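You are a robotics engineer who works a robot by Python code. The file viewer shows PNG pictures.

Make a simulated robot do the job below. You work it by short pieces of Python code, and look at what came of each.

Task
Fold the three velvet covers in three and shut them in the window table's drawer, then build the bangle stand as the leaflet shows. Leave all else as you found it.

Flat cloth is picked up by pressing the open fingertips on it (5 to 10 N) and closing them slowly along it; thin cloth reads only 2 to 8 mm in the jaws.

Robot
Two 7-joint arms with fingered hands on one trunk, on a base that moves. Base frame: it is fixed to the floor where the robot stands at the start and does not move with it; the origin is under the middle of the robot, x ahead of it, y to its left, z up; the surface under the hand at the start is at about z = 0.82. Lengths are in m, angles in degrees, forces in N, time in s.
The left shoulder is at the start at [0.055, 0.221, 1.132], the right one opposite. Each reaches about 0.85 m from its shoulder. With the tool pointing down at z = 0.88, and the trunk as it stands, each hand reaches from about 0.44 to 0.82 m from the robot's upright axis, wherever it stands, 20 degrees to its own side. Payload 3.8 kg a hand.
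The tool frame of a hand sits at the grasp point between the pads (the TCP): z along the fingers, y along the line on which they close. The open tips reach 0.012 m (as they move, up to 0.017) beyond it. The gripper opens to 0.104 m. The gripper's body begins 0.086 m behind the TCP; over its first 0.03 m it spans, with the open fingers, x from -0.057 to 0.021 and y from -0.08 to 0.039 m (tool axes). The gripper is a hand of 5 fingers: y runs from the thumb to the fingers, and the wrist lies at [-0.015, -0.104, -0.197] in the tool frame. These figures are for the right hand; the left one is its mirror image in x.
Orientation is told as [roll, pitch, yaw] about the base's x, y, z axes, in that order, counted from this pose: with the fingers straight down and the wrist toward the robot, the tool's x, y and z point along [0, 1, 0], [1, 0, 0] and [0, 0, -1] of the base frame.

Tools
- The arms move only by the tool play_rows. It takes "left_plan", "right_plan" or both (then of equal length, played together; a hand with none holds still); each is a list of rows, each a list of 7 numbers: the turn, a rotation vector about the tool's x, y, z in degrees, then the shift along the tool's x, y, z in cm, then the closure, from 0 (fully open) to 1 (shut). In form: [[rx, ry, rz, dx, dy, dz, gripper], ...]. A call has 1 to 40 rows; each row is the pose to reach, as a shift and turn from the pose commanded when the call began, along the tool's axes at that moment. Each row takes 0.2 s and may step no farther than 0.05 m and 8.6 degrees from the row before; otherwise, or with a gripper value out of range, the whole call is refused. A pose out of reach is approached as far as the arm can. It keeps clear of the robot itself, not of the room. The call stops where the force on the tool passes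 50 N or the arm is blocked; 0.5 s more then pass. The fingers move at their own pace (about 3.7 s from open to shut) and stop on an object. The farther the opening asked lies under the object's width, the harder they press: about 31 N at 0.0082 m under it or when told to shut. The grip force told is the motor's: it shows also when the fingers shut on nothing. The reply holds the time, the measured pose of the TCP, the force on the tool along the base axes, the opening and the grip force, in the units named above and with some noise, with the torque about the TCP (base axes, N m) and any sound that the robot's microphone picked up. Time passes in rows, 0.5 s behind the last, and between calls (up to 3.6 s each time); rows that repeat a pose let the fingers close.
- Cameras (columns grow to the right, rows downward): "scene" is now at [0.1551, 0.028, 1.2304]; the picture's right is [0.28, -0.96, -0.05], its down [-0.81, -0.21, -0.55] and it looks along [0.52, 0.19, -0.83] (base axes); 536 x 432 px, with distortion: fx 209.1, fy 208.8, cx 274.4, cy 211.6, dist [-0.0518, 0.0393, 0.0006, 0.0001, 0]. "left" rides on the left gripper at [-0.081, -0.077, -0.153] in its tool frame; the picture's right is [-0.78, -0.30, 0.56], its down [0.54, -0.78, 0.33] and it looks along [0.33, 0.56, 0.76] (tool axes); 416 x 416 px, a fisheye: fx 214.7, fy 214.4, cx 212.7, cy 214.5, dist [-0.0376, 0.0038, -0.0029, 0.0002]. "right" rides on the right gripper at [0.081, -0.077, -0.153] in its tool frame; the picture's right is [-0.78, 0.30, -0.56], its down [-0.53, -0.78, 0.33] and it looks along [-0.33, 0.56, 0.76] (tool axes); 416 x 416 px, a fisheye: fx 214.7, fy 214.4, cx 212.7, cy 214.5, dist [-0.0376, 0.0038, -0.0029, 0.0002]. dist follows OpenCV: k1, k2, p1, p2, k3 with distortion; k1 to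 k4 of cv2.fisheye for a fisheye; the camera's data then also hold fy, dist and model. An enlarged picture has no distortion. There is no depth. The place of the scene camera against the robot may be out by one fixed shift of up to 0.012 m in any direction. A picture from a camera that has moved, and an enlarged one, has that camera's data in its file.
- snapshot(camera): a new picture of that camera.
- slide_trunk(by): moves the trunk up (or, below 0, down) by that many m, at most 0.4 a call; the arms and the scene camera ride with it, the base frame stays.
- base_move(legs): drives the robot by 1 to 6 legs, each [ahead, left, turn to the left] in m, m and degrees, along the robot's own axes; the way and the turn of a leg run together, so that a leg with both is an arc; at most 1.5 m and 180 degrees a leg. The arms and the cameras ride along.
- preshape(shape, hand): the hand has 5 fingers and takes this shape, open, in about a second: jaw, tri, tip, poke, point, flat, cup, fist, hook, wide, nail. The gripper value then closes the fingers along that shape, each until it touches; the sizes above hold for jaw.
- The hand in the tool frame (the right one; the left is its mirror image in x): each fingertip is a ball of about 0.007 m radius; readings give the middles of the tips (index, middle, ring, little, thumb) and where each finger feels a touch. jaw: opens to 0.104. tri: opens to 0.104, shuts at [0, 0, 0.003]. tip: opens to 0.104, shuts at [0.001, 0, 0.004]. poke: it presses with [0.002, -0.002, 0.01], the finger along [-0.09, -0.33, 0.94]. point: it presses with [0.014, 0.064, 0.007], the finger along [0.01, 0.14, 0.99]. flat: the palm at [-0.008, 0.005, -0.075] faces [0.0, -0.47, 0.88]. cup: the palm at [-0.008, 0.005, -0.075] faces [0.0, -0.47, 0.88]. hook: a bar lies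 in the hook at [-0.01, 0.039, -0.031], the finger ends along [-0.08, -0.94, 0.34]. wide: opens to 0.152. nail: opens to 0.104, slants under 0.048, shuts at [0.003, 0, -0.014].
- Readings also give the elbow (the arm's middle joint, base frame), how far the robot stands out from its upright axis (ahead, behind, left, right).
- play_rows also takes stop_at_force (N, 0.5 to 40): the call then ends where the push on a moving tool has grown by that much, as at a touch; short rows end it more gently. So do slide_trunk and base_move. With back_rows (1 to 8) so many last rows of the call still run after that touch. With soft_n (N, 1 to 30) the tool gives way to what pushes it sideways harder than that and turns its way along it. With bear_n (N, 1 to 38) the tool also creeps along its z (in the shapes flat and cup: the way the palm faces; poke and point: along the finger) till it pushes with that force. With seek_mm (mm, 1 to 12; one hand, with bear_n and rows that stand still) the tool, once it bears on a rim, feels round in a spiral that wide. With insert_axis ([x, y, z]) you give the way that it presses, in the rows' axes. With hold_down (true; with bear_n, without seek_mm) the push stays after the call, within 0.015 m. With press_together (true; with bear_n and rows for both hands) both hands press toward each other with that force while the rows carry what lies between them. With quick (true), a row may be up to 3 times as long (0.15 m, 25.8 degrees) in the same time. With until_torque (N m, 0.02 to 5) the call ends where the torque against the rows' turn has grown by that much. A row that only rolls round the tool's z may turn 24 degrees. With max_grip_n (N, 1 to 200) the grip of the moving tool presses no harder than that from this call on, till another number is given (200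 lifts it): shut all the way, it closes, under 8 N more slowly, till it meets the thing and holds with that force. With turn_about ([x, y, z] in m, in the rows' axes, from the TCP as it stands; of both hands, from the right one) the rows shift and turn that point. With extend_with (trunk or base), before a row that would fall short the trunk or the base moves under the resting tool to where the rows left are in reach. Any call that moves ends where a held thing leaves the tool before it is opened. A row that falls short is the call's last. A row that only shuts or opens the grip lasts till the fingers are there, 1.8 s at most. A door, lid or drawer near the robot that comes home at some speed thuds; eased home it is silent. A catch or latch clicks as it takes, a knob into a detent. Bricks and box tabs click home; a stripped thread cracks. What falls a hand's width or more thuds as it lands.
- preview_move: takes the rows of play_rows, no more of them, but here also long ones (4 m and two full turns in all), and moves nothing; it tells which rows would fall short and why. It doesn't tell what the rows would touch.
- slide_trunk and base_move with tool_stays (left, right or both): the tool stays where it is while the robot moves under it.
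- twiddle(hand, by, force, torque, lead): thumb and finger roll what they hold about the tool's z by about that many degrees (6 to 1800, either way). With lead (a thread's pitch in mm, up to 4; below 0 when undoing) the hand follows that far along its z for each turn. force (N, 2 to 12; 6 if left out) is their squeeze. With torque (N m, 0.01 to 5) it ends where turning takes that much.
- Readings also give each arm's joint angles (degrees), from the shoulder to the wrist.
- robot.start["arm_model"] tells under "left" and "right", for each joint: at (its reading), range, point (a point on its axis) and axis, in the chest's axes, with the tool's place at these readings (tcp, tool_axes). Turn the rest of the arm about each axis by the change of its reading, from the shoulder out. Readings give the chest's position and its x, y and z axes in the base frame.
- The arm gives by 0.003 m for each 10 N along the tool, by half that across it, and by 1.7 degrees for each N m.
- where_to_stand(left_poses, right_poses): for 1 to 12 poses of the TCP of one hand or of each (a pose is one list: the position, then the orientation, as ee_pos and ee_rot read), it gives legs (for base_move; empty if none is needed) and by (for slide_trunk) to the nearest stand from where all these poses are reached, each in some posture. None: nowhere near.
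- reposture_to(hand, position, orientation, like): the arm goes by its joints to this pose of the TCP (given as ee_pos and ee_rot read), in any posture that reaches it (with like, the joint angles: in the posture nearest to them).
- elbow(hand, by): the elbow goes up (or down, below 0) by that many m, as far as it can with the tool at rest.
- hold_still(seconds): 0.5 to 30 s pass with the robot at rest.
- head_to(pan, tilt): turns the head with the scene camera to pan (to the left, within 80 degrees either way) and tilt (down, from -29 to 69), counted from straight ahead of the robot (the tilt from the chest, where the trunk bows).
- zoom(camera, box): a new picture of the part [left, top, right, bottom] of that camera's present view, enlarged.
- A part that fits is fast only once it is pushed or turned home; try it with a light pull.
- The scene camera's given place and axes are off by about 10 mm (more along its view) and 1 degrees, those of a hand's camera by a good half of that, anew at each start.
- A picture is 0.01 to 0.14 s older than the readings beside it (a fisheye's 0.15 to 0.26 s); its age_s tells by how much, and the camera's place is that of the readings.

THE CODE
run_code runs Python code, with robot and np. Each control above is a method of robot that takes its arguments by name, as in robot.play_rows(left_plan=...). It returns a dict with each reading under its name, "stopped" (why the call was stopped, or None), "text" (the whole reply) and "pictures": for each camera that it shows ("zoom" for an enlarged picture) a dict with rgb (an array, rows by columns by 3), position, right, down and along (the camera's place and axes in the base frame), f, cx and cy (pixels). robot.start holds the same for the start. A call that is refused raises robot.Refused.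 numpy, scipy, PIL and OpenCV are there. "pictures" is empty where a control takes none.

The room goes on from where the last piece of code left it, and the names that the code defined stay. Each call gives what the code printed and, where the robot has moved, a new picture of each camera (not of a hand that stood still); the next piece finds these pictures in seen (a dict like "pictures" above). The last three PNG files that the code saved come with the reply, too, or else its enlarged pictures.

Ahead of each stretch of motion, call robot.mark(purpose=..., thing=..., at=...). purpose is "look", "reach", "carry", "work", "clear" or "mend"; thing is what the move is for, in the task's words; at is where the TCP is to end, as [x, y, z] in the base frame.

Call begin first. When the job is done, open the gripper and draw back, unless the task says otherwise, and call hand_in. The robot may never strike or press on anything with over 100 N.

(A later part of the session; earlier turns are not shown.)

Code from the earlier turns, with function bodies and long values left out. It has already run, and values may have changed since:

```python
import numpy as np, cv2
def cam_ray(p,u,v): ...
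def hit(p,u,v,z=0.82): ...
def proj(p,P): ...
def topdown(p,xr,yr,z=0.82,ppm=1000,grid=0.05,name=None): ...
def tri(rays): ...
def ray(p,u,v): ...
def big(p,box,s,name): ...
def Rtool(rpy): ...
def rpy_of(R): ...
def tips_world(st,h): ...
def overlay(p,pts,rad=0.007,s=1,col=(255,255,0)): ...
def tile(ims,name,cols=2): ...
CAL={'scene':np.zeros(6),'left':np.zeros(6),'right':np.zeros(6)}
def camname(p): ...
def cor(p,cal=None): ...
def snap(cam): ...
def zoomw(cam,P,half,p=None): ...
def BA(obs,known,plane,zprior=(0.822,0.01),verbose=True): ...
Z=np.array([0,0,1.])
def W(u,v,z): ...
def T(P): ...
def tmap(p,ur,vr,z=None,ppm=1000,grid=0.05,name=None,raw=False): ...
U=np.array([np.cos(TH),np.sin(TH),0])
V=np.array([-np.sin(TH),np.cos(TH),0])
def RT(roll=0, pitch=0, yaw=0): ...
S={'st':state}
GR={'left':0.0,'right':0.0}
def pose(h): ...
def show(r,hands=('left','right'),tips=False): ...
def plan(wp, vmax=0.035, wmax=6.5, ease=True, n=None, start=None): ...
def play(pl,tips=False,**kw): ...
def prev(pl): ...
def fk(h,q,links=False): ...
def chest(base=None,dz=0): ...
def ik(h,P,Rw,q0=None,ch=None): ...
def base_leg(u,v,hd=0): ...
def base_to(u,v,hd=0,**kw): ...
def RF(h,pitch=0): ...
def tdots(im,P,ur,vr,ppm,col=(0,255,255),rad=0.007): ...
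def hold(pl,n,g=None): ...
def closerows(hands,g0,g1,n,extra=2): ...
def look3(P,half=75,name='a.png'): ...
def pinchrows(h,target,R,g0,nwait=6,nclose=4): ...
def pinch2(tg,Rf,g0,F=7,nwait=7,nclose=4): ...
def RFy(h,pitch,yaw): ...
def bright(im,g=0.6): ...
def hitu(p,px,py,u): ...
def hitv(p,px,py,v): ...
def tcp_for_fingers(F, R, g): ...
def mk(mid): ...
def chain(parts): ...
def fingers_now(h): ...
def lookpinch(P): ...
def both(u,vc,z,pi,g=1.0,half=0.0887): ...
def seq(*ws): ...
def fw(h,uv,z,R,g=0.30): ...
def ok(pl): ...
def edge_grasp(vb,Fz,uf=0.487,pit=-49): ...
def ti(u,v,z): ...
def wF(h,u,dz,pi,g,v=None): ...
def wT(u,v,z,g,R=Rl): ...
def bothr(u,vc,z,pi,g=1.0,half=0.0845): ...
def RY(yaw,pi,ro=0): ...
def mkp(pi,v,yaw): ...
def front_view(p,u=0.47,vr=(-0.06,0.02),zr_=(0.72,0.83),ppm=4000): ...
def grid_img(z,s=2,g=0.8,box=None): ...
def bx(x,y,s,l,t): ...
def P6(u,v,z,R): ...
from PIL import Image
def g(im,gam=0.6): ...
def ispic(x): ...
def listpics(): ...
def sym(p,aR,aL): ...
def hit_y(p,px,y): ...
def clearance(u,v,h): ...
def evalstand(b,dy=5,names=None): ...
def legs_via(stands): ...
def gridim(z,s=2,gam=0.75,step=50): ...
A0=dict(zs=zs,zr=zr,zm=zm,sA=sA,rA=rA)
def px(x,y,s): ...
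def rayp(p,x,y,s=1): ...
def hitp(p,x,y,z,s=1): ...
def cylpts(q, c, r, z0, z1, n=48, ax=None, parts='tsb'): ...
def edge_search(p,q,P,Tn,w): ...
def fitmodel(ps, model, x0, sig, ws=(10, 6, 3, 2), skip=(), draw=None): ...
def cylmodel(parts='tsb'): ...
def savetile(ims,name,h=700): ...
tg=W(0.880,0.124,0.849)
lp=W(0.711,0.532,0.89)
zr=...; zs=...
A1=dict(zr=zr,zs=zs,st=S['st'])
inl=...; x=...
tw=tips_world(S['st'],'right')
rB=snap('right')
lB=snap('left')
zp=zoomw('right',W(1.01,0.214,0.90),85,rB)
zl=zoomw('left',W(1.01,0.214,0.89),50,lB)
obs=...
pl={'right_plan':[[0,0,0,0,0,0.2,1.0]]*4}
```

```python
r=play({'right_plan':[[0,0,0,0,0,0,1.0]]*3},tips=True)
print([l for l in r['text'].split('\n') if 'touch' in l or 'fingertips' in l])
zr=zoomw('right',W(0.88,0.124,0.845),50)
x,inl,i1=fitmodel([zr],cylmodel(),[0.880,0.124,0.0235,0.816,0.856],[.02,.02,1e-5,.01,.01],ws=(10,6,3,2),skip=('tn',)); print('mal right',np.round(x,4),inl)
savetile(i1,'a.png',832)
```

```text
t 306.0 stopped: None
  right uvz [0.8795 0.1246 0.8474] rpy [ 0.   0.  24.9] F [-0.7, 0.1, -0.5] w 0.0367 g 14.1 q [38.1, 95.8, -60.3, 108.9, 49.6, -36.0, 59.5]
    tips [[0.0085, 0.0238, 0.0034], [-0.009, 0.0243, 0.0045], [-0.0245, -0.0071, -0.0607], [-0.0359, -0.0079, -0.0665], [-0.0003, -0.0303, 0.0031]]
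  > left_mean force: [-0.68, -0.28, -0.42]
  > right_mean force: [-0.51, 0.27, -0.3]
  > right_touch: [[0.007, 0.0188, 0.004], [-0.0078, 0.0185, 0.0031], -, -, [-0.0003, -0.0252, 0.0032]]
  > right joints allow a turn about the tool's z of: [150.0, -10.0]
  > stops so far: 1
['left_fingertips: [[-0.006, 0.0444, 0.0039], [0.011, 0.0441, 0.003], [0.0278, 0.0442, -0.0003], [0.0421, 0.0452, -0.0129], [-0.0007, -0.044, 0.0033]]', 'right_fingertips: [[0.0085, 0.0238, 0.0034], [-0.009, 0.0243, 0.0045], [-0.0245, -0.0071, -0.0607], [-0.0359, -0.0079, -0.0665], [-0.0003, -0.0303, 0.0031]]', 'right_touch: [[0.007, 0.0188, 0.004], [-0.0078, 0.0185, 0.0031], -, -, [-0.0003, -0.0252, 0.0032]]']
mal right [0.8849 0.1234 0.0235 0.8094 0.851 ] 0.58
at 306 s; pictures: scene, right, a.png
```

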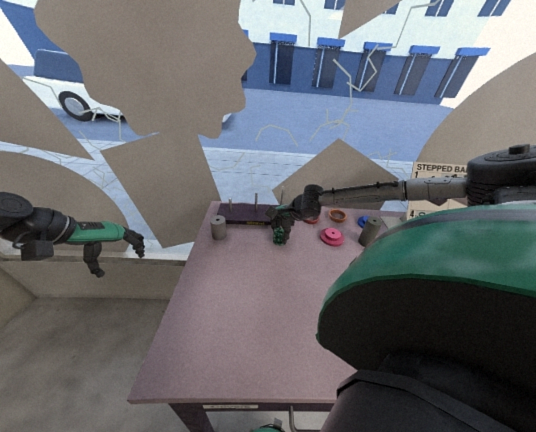

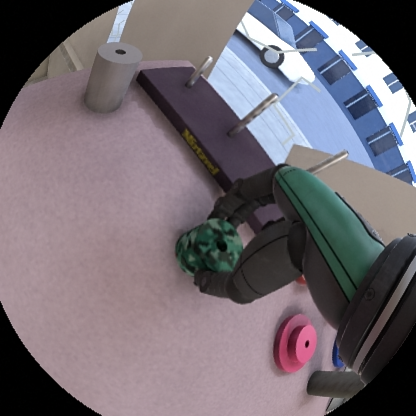

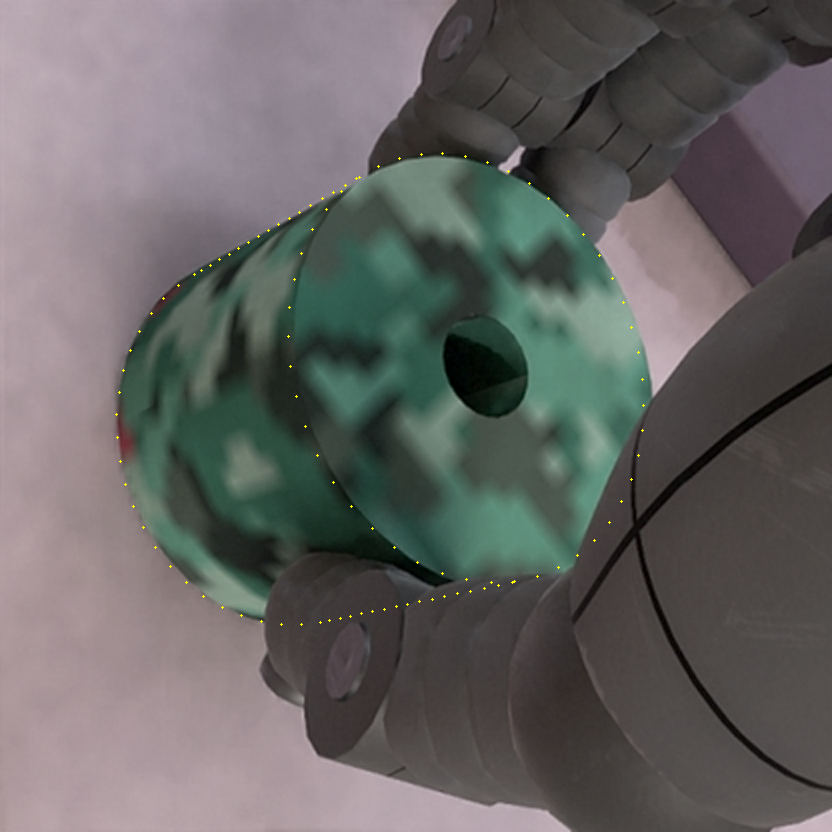

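```python
def held_center(r,h='right'):
    l=[l for l in r['text'].split('\n') if l.startswith(h+'_touch')]
    if not l: return None
    pts=np.array([p for p in eval(l[0].split(':',1)[1].replace('-,','None,').replace(', -]',', None]')) if p is not None])
    if len(pts)<3: return pts
    A=np.c_[2*pts[:,:2],np.ones(len(pts))]; b=(pts[:,:2]**2).sum(1); s=np.linalg.lstsq(A,b,rcond=None)[0]
    return np.round([s[0],s[1],np.sqrt(s[2]+s[0]**2+s[1]**2)],4)
print(held_center(S['st']))
A2=dict(zr=zr,st=S['st'])
R1=RT(0,0,30); tg=W(1.009,0.3085,0.9385)-R1@np.array([-0.0004,-0.0026,0])
pl=plan({'right':[(W(0.885,0.138,0.895),RT(0,0,25.5),1.0),(W(0.935,0.235,0.944),RT(0,0,28),1.0),(tg,R1,1.0)]},vmax=0.028)
if ok(pl):
    robot.mark(purpose='carry',thing='short green sleeve onto the short pin',at=W(1.011,0.310,0.868).tolist())
    r=play(pl,tips=True); print(held_center(r))
    c=W(1.011,0.31,0.90)
    zr=zoomw('right',W(1.011,0.31,0.895),50); zs=zoomw('scene',c,45); zl=zoomw('left',c,35)
    B1=dict(zr=zr,zs=zs,zl=zl,st=r)
    Image.fromarray(gridim(zr)).save('a.png'); Image.fromarray(gridim(zs)).save('b.png'); Image.fromarray(gridim(zl)).save('c.png')
```

```text
[ 0.     -0.0026  0.0226]
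preview 12 rows: every row is in reach
t 308.9 stopped: None
  right uvz [1.0106 0.3108 0.9386] rpy [-0.1 -0.  29.9] F [-0.4, 0.1, -0.7] w 0.0364 g 13.9 q [67.1, 49.3, -48.3, 61.7, 52.3, -62.4, 20.6]
    tips [[0.0073, 0.0245, 0.0035], [-0.009, 0.0243, 0.0045], [-0.025, -0.0036, -0.0658], [-0.0364, -0.0062, -0.0708], [-0.0003, -0.0303, 0.0031]]
  > right_touch: [[0.0071, 0.0182, 0.0031], [-0.0077, 0.0189, 0.0038], -, -, [-0.0015, -0.0251, 0.0026]]
  > right joints allow a turn about the tool's z of: [70.0, -40.0]
  > stops so far: 1
[-0.0013 -0.0026  0.0225]
at 309 s; pictures: scene, right, a.png, b.png, c.png
```

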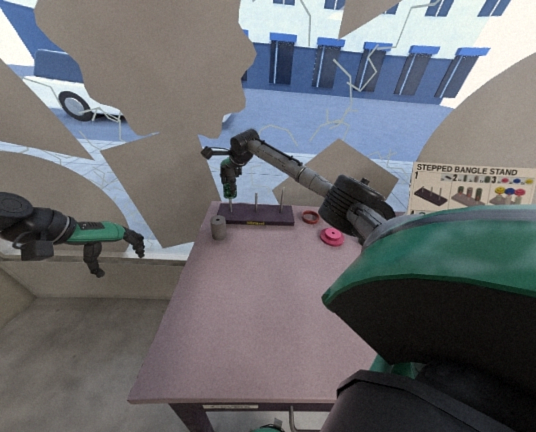

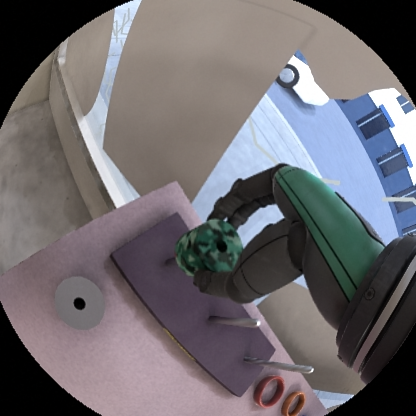

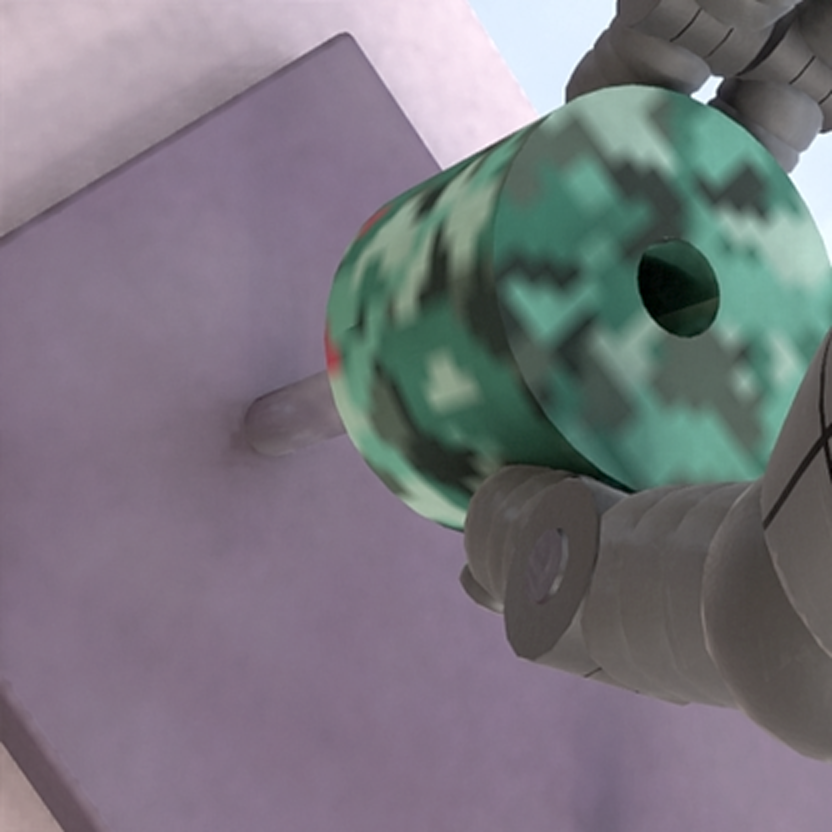

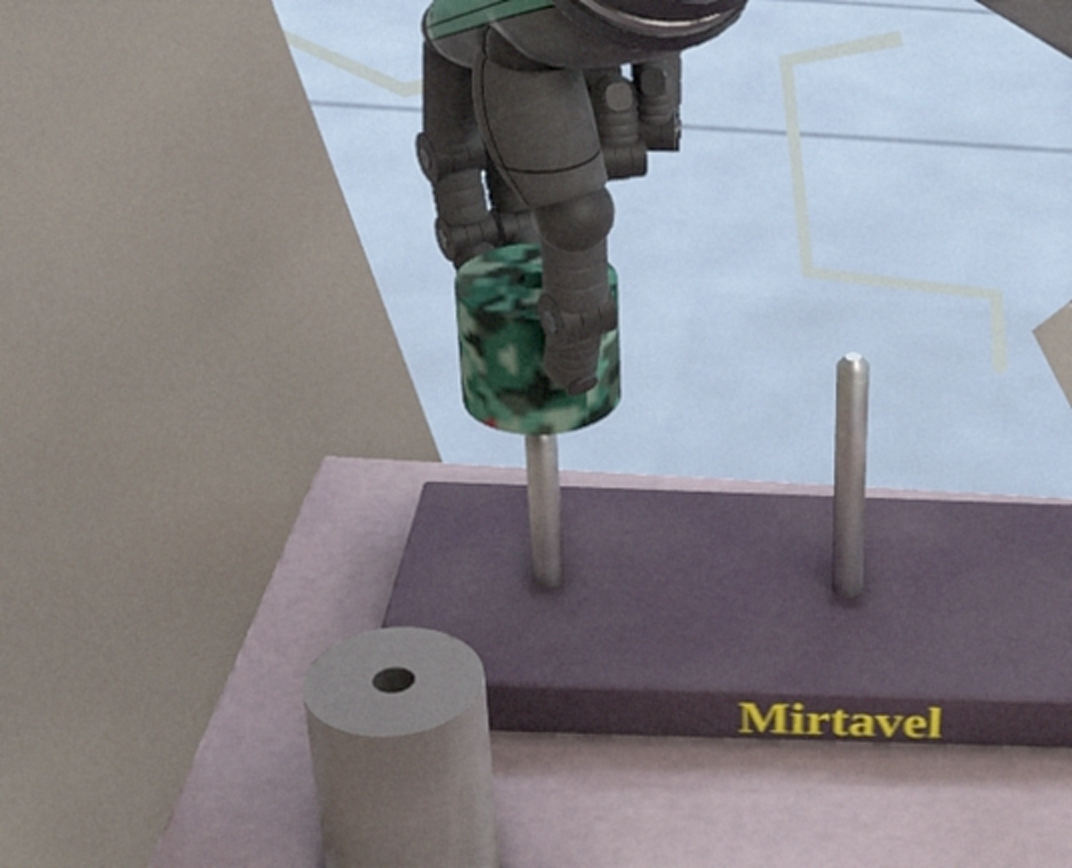

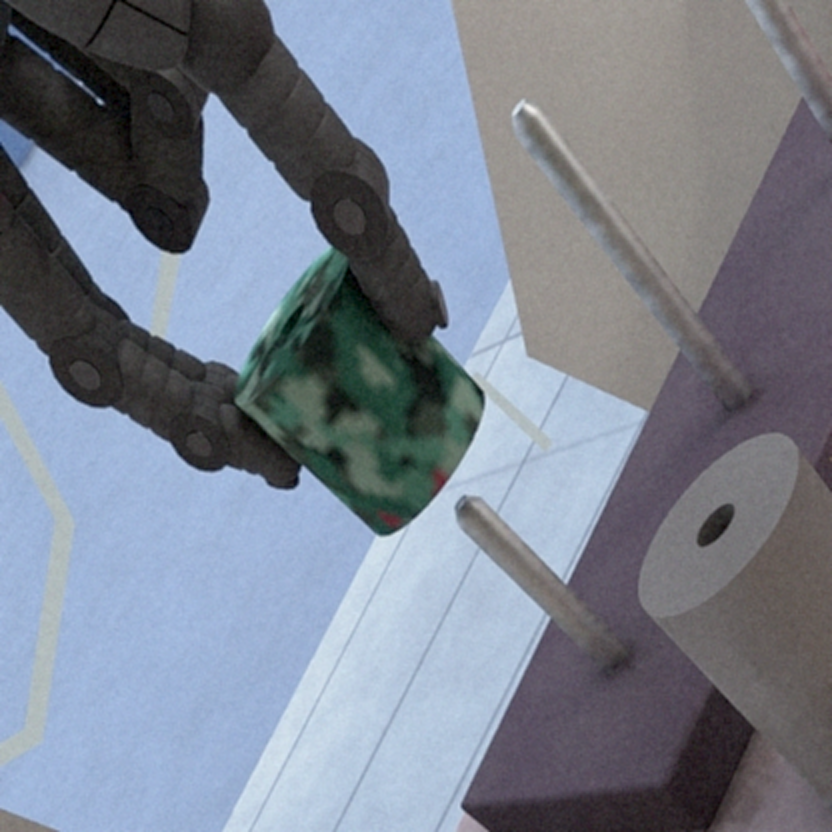

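```python
def tiltmodel(parts='tsb'):
    def m(q,x):
        ax=Z+x[5]*U+x[6]*V; ax=ax/np.linalg.norm(ax); Ct=W(x[0],x[1],x[3])+ax*x[4]
        return cylpts(q,Ct,x[2],Ct[2]-x[4],Ct[2],ax=ax,parts=parts)
    return m
def pinmodel(z0,z1):
    return lambda q,x: cylpts(q,W(x[0],x[1],0),x[2],z0,z1,n=72,parts='s')
x,inl,i1=fitmodel([zs,zl],tiltmodel(),[1.0125,0.311,0.023,0.914,0.040,0,0],[.01,.01,.002,.01,.003,.03,.03],ws=(8,5,3,2),skip=('tn',)); print('sleeve scene+left',np.round(x,4),inl); xs=x
x,inl,i2=fitmodel([zs,zl],pinmodel(0.865,0.893),[1.0146,0.3108,0.0044],[.01,.01,.001],ws=(4,3,2)); print('pin scene+left',np.round(x,4),inl); xp=x
x,inl,i3=fitmodel([zr],tiltmodel(),[1.009,0.309,0.023,0.912,0.039,0,0],[.01,.01,1e-5,.01,.002,.01,.01],ws=(10,5,3,2),skip=('tn',)); print('sleeve right',np.round(x,4),inl)
print('pin foot right cam',[hitp(zr,272,427,z,2) for z in (0.838,0.841,0.844)])
print('offset pin-sleeve',np.round((xp[:2]-xs[:2])*1000,1))
savetile(i1,'a.png'); savetile(i2,'b.png'); savetile(i3,'c.png')
```

```text
sleeve scene+left [ 1.0138  0.3092  0.0236  0.9139  0.0389  0.0082 -0.0076] 0.88
pin scene+left [1.0155 0.3109 0.0049] 0.95
sleeve right [ 1.0118  0.3106  0.023   0.9095  0.0388 -0.056  -0.0151] 0.84
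pin foot right cam [array([1.0118, 0.3116, 0.838 ]), array([1.0105, 0.3119, 0.841 ]), array([1.0092, 0.3122, 0.844 ])]
offset pin-sleeve [1.7 1.7]
at 309 s; pictures: a.png, b.png, c.png
```

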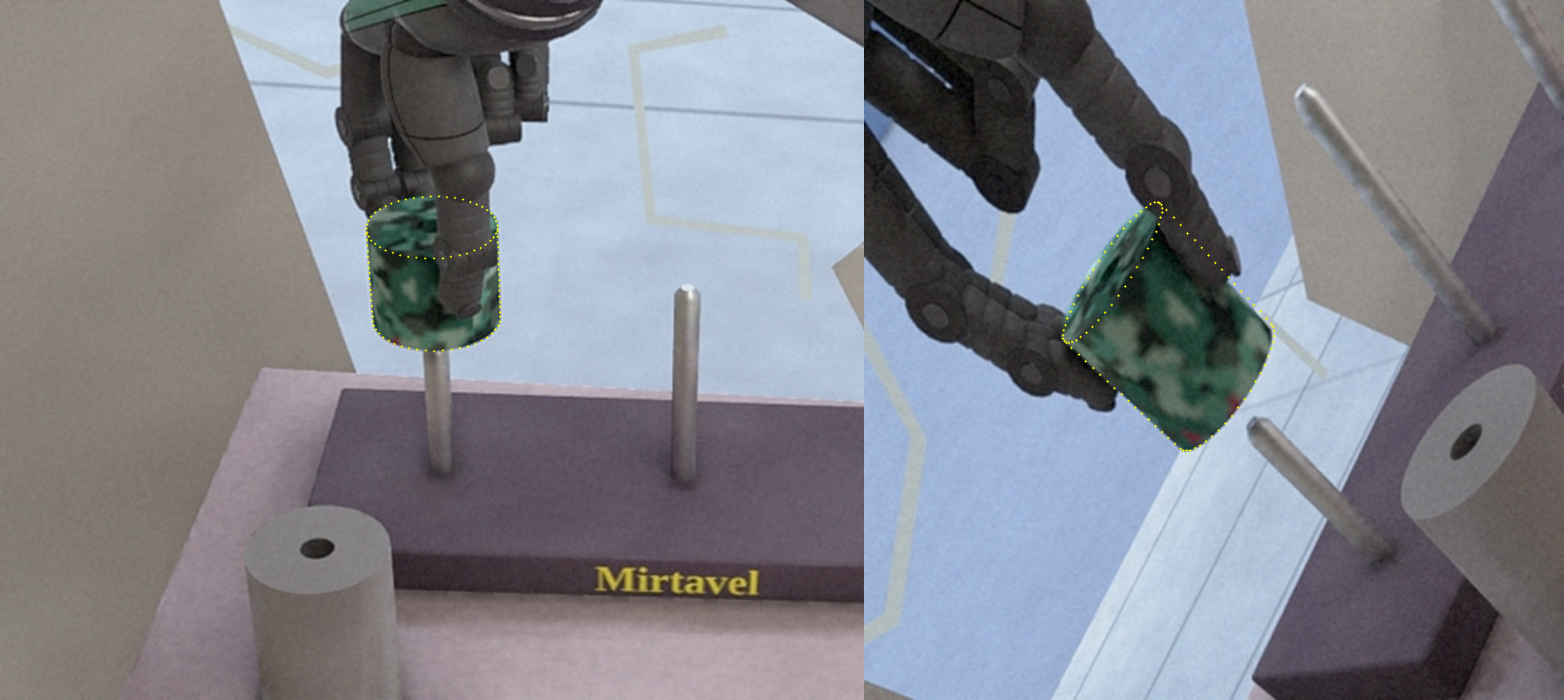

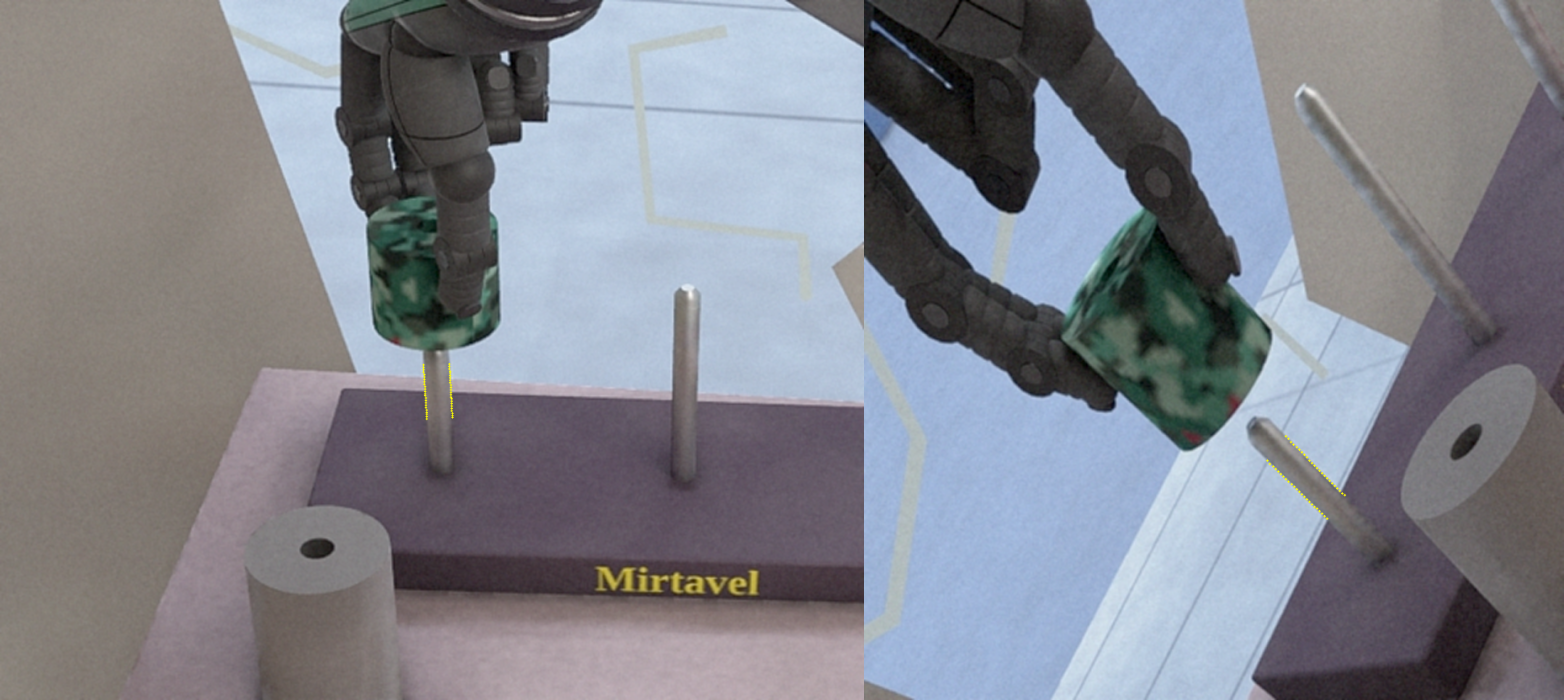

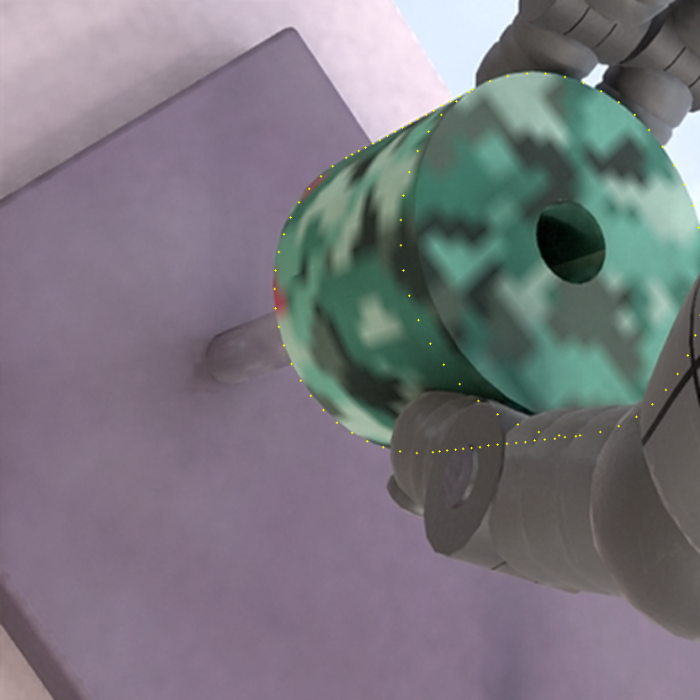

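```python
def descend(du,dv,dz,first=0.006,step=0.005,h='right',drot=None):
    P0,R0=pose(h); rows=[]; n=int(np.ceil((dz-first)/step)); zs_=[first/2,first]+list(first+(dz-first)*np.arange(1,n+1)/n)
    for i,z in enumerate(zs_):
        f=0.6 if i==0 else 1.0
        d=(du*U+dv*V)*f-Z*z; rv=np.zeros(3) if drot is None else R0.T@np.array(drot)*f
        rows.append(np.round(list(rv)+list(d@R0*100)+[GR[h]],4).tolist())
    return {h+'_plan':rows}
pl=descend(0.0015,0.0016,0.078)
if ok(pl):
    r=play(pl,tips=True,stop_at_force=5); print(r['right_moment'])
    c=W(1.011,0.31,0.87)
    zs=zoomw('scene',c,45); zl=zoomw('left',c,35)
    savetile([gridim(zs),gridim(zl)],'a.png')
```

```text
preview 17 rows: every row is in reach
t 310.5 stopped: stopped in row 6 (right hand): the force on the tool changed by as much as was asked; the commanded pose now lies on the row's line, as far along as the tool got
  right uvz [1.0124 0.312  0.9266] rpy [-0.1 -0.  29.9] F [-0.3, 0.3, -0.1] w 0.0364 g 13.8 q [66.3, 48.4, -48.2, 60.3, 51.9, -61.0, 20.2]
    tips [[0.0089, 0.0232, 0.0043], [-0.009, 0.0243, 0.0045], [-0.025, -0.0036, -0.0658], [-0.0364, -0.0062, -0.0708], [-0.0003, -0.0303, 0.0031]]
  > right_touch: [[0.0064, 0.0185, 0.004], [-0.0079, 0.019, 0.004], -, -, [-0.0008, -0.025, 0.0036]]
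  > right joints allow a turn about the tool's z of: [70.0, -40.0]
  > stops so far: 1
  > stopped in row 6 (right hand): the force on the tool changed by as much as was asked; the commanded pose now lies on the row's line, as far along as the tool got
[-0.01, -0.06, -0.01]
at 311 s; pictures: scene, right, a.png
```

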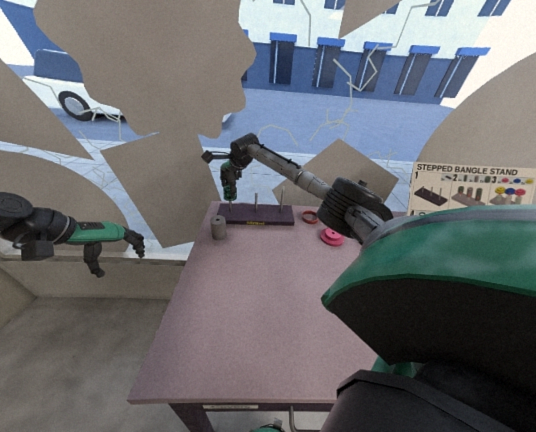

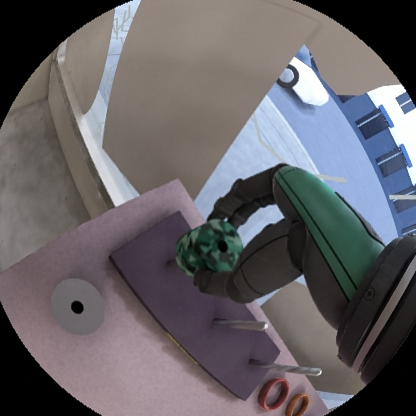

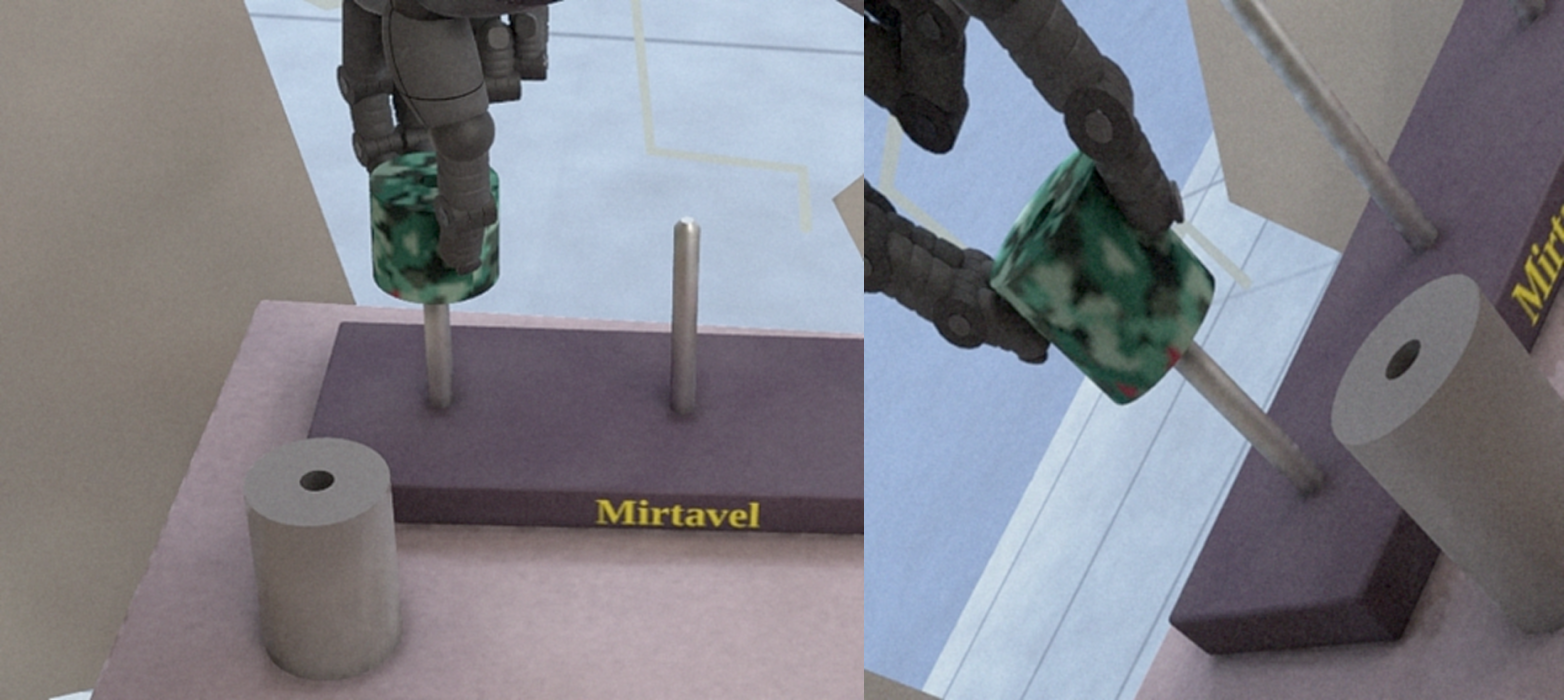

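```python
c=W(1.0145,0.3105,0.905)
zs=zoomw('scene',c,22); zl=zoomw('left',c,24); zr=zoomw('right',W(1.011,0.31,0.895),50)
B2=dict(zs=zs,zl=zl,zr=zr,st=S['st'])
x,inl,i1=fitmodel([zs,zl],tiltmodel(),[1.015,0.3105,0.0235,0.902,0.039,0,0],[.01,.01,.002,.01,.003,.05,.05],ws=(8,5,3,3),skip=('tn',)); print('sleeve scene+left',np.round(x,4),inl); xs=x
x,inl,i2=fitmodel([zs,zl],pinmodel(0.865,0.886),[1.0152,0.3108,0.0046],[.01,.01,.001],ws=(5,4,3)); print('pin scene+left',np.round(x,4),inl); xp=x
print('offset pin-sleeve',np.round((xp[:2]-xs[:2])*1000,1))
savetile([np.maximum(i1[0],i2[0]),np.maximum(i1[1],i2[1])],'a.png',860)
Image.fromarray(gridim(zr)).save('b.png')
```

```text
sleeve scene+left [ 1.0177  0.3107  0.0238  0.9013  0.0394  0.0276 -0.0282] 0.8
pin scene+left [1.0159 0.3114 0.0049] 0.9
offset pin-sleeve [-1.9  0.7]
at 311 s; pictures: a.png, b.png
```

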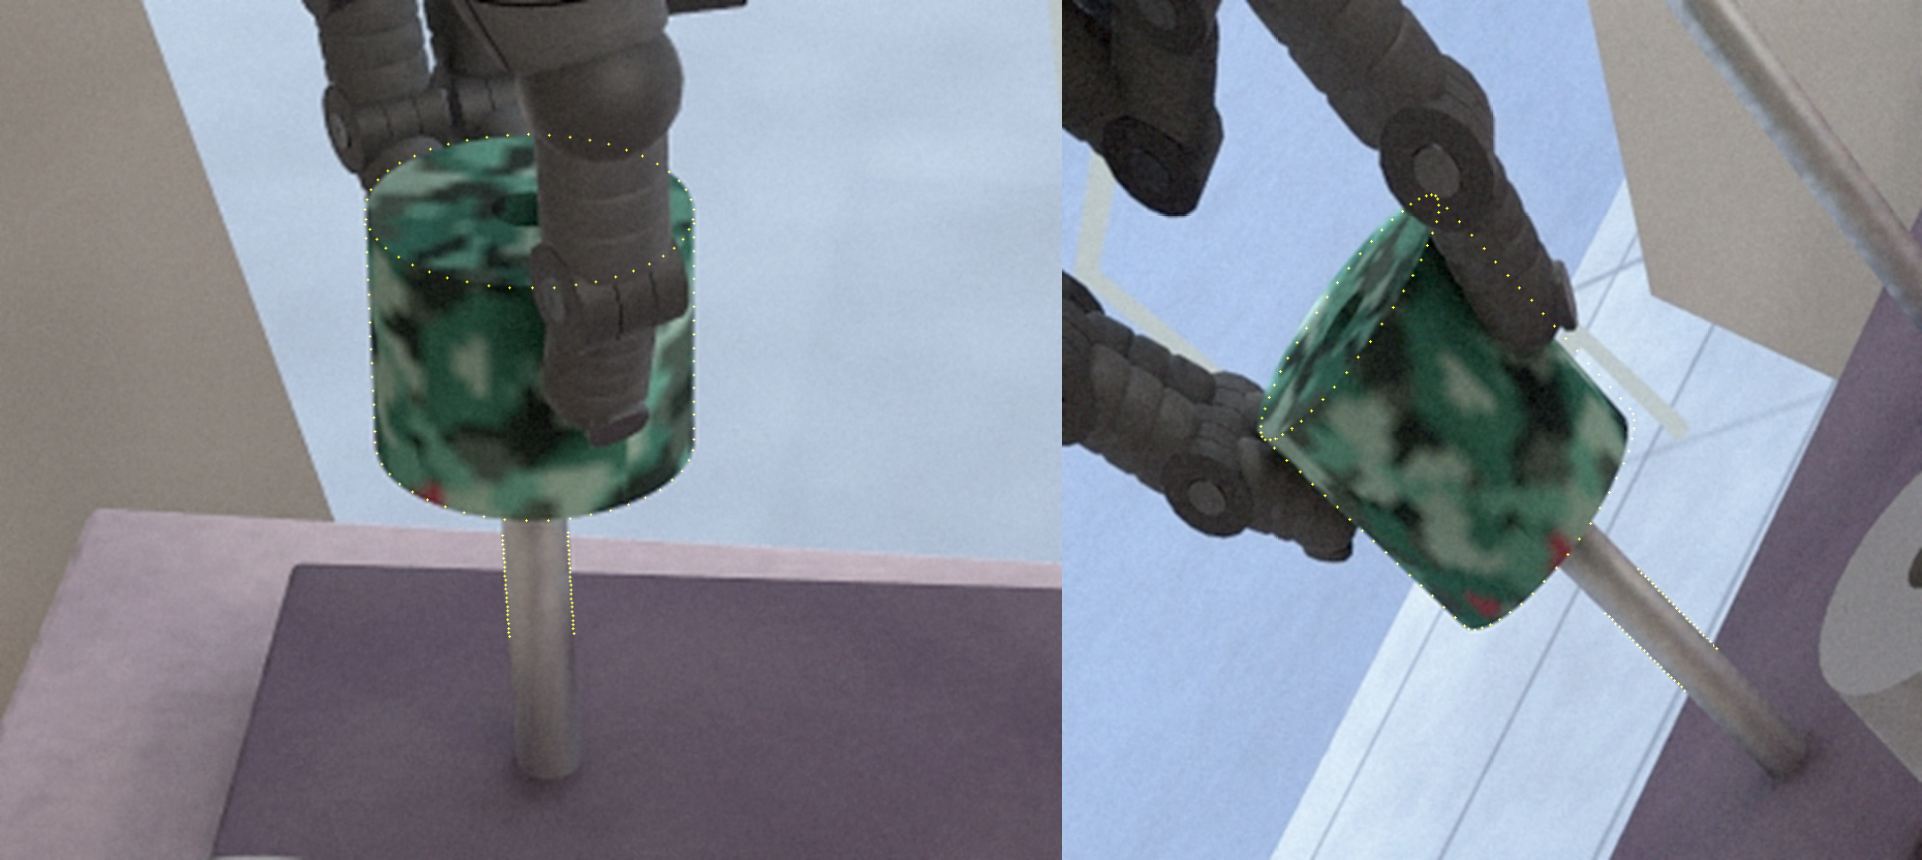

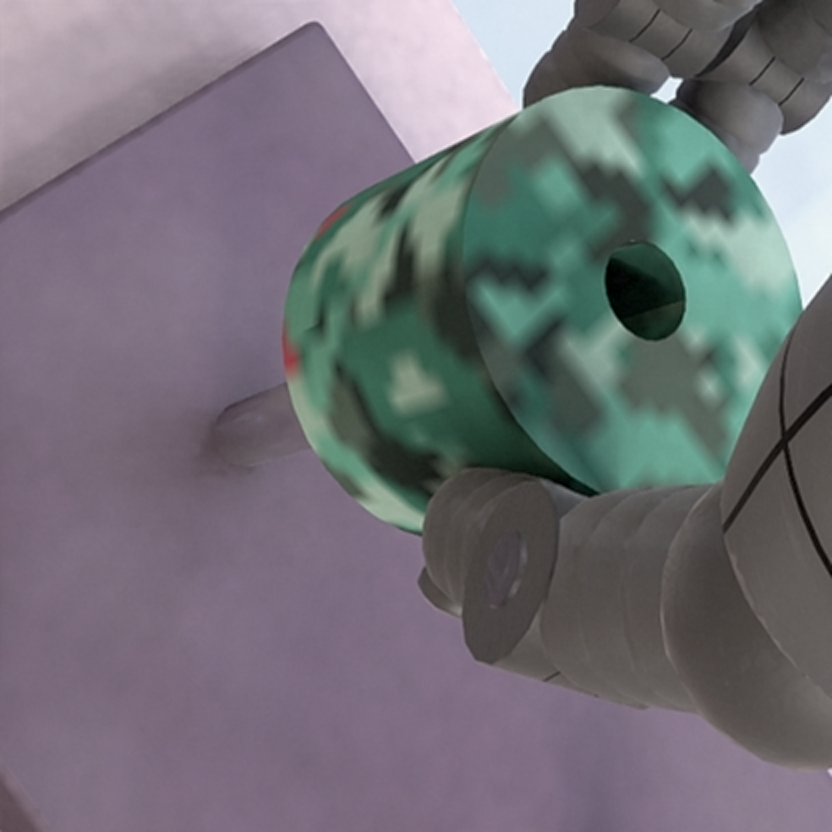

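```python
def latfit(p,c,r,z0,z1,parts='sb',ws=(7,4,3,2),tilt=0.02,free_z=True):
    # sideways offset (to the camera's left) of an upright cylinder's axis at height z0, from c
    q=cor(p); d=W(c[0],c[1],0)-q['position']; d[2]=0; d/=np.linalg.norm(d); L=np.cross(Z,d)
    def m(q,x):
        ax=Z+x[3]*L; ax=ax/np.linalg.norm(ax); Ct=W(c[0],c[1],x[2])+x[0]*L+ax*(z1-z0)
        return cylpts(q,Ct,x[1],Ct[2]-(z1-z0),Ct[2],n=60,ax=ax,parts=parts)
    x,inl,im=fitmodel([p],m,[0,r,z0,0],[.01,.003,.01 if free_z else 1e-6,tilt],ws=ws)
    return x,inl,im[0],T(L)[:2]
def align(ps,c,r,z0,hh,pz,parts='sb',ws=(7,4,3,2),name='a.png',cp=None):
    A=[];b=[];ims=[]
    for p in ps:
        xs,i1,im1,L=latfit(p,c,r,z0,z0+hh,parts,ws)
        cp_=c if cp is None else cp
        xp,i2,im2,_=latfit(p,cp_,0.0047,pz[0],pz[1],'s',ws=(6,4,3,2),tilt=1e-6,free_z=False)
        off=xp[0]+np.dot(np.array(cp_[:2])-np.array(c[:2]),L)-xs[0]
        print(p['cam'],'L',np.round(L,2),'part s,r,z0,tilt',np.round(xs,4),i1,'pin',np.round(xp[:2],4),i2,'pin-part mm %.2f'%(off*1000))
        A.append(L); b.append(off); ims.append(np.maximum(im1,im2))
    o=np.linalg.lstsq(np.array(A),np.array(b),rcond=None)[0]; print('offset pin-part (u,v) mm',np.round(o*1000,2))
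    savetile(ims,name,860); return o
align([B1['zs'],B1['zl']],(1.015,0.3105),0.023,0.9139,0.014,(0.868,0.892),name='b.png')
o=align([zs,zl],(1.0165,0.311),0.023,0.9013,0.014,(0.868,0.886))
```

```text
scene L [-0.2   0.98] part s,r,z0,tilt [-0.0011  0.0238  0.9132  0.0019] 1.0 pin [0.0003 0.0049] 0.95 pin-part mm 1.40
left L [0.46 0.89] part s,r,z0,tilt [-0.0012  0.023   0.9138 -0.0022] 1.0 pin [0.0006 0.0049] 1.0 pin-part mm 1.76
offset pin-part (u,v) mm [0.77 1.59]
scene L [-0.2   0.98] part s,r,z0,tilt [-0.0006  0.0238  0.9025 -0.0237] 1.0 pin [0.0005 0.0049] 0.95 pin-part mm 1.08
left L [0.46 0.89] part s,r,z0,tilt [ 0.0011  0.0231  0.9022 -0.013 ] 1.0 pin [0.     0.0049] 1.0 pin-part mm -1.04
offset pin-part (u,v) mm [-3.18  0.46]
at 311 s; pictures: b.png, a.png
```

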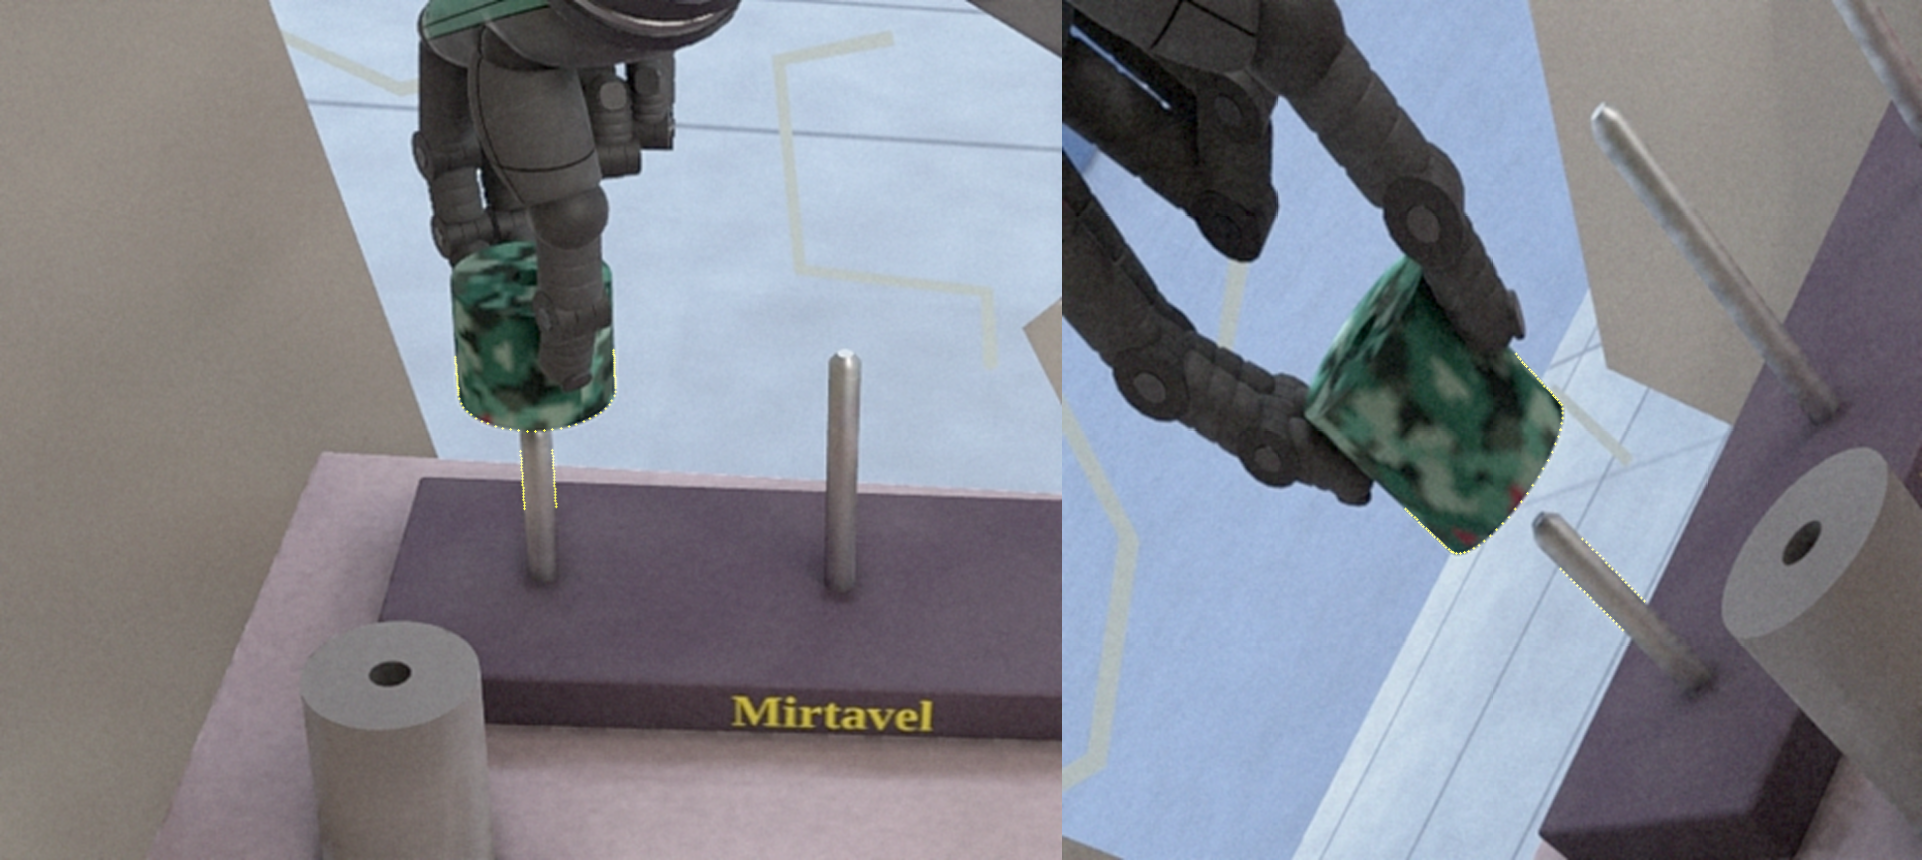

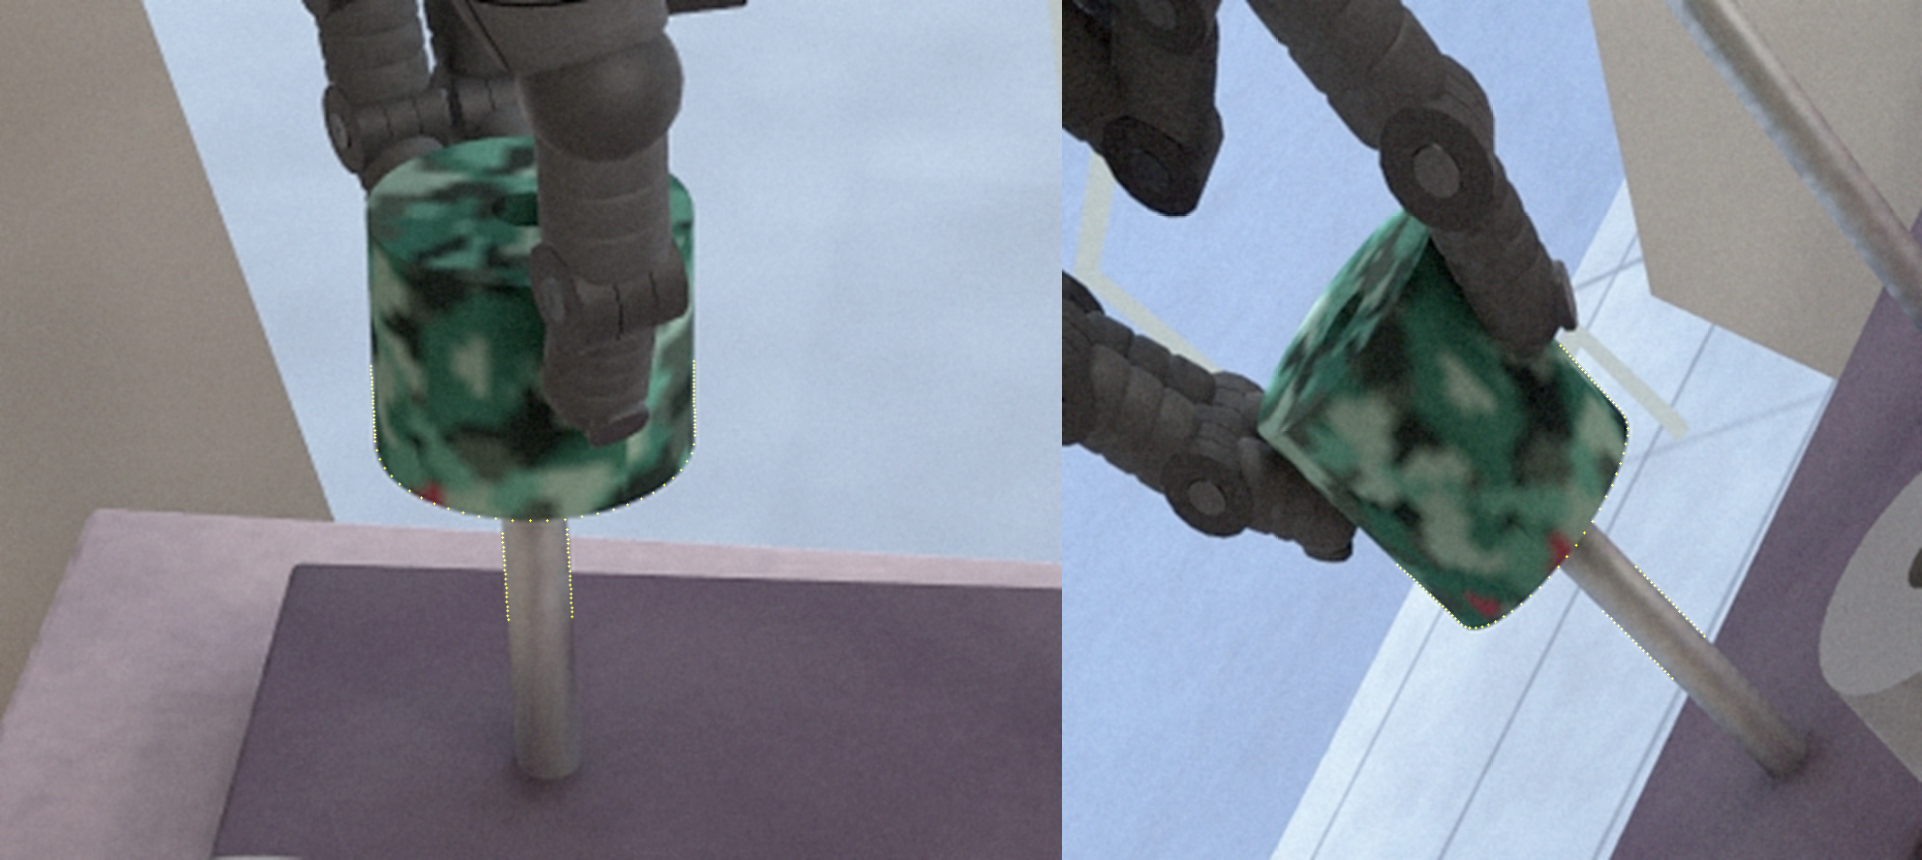

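```python
def rightcheck(B,zb,zf,foot0):
    p=B['zr']
    def ms(q,x):
        P,Tn,lab=cylpts(q,W(x[0],x[1],0),x[2],zb,zb+0.014,n=60,parts='sb'); return P,Tn,lab
    tc=T(np.array(B['st']['right_ee_pos']))
    xs,i1,im1=fitmodel([p],ms,[tc[0]-0.001,tc[1]-0.0005,0.023],[.01,.01,1e-5],ws=(12,6,3,2))
    mp=lambda q,x: cylpts(q,W(x[0],x[1],0),x[2],zf,zf+0.016,n=40,parts='sb')
    xp,i2,im2=fitmodel([p],mp,[foot0[0],foot0[1],0.0046],[.01,.01,.0005],ws=(5,4,3,2))
    print('TCP',tc,'sleeve',np.round(xs,4),i1,'pin',np.round(xp,4),i2,'pin-part',np.round((xp-xs)[:2]*1000,1))
    return np.maximum(im1[0],im2[0])
a=rightcheck(B1,0.9386-0.0264,0.9266-0.0264-0.057,(1.0096,0.3121))
b=rightcheck(B2,0.9266-0.0264,0.9266-0.0264-0.057,(1.0096,0.3121))
savetile([a,b],'a.png',832)
# pin length from the side cameras
Xf,e=tri([rayp(B2['zs'],547*536/1062,765*536/1062,1),rayp(B2['zl'],(1788-1062)/2.067,757/2.067,1)]); print('foot',T(Xf),e)
Xt,e=tri([rayp(A0['zs'],246,286,2),rayp(B1['zl'],464,503,2)]); print('tip',T(Xt),e)
```

```text
TCP [1.0106 0.3108 0.9386] sleeve [1.01   0.3105 0.023 ] 0.69 pin [1.0092 0.3126 0.0049] 0.87 pin-part [-0.8  2. ]
TCP [1.0124 0.312  0.9266] sleeve [1.0122 0.312  0.023 ] 0.71 pin [1.0072 0.3131 0.0048] 0.72 pin-part [-5.   1.1]
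foot [1.0147 0.3116 0.8427] [0.0009692808229346578, 0.0009692808229346916]
tip [1.0141 0.3107 0.9012] [0.00010078286943927592, 0.00010078286943918338]
at 311 s; pictures: a.png
```

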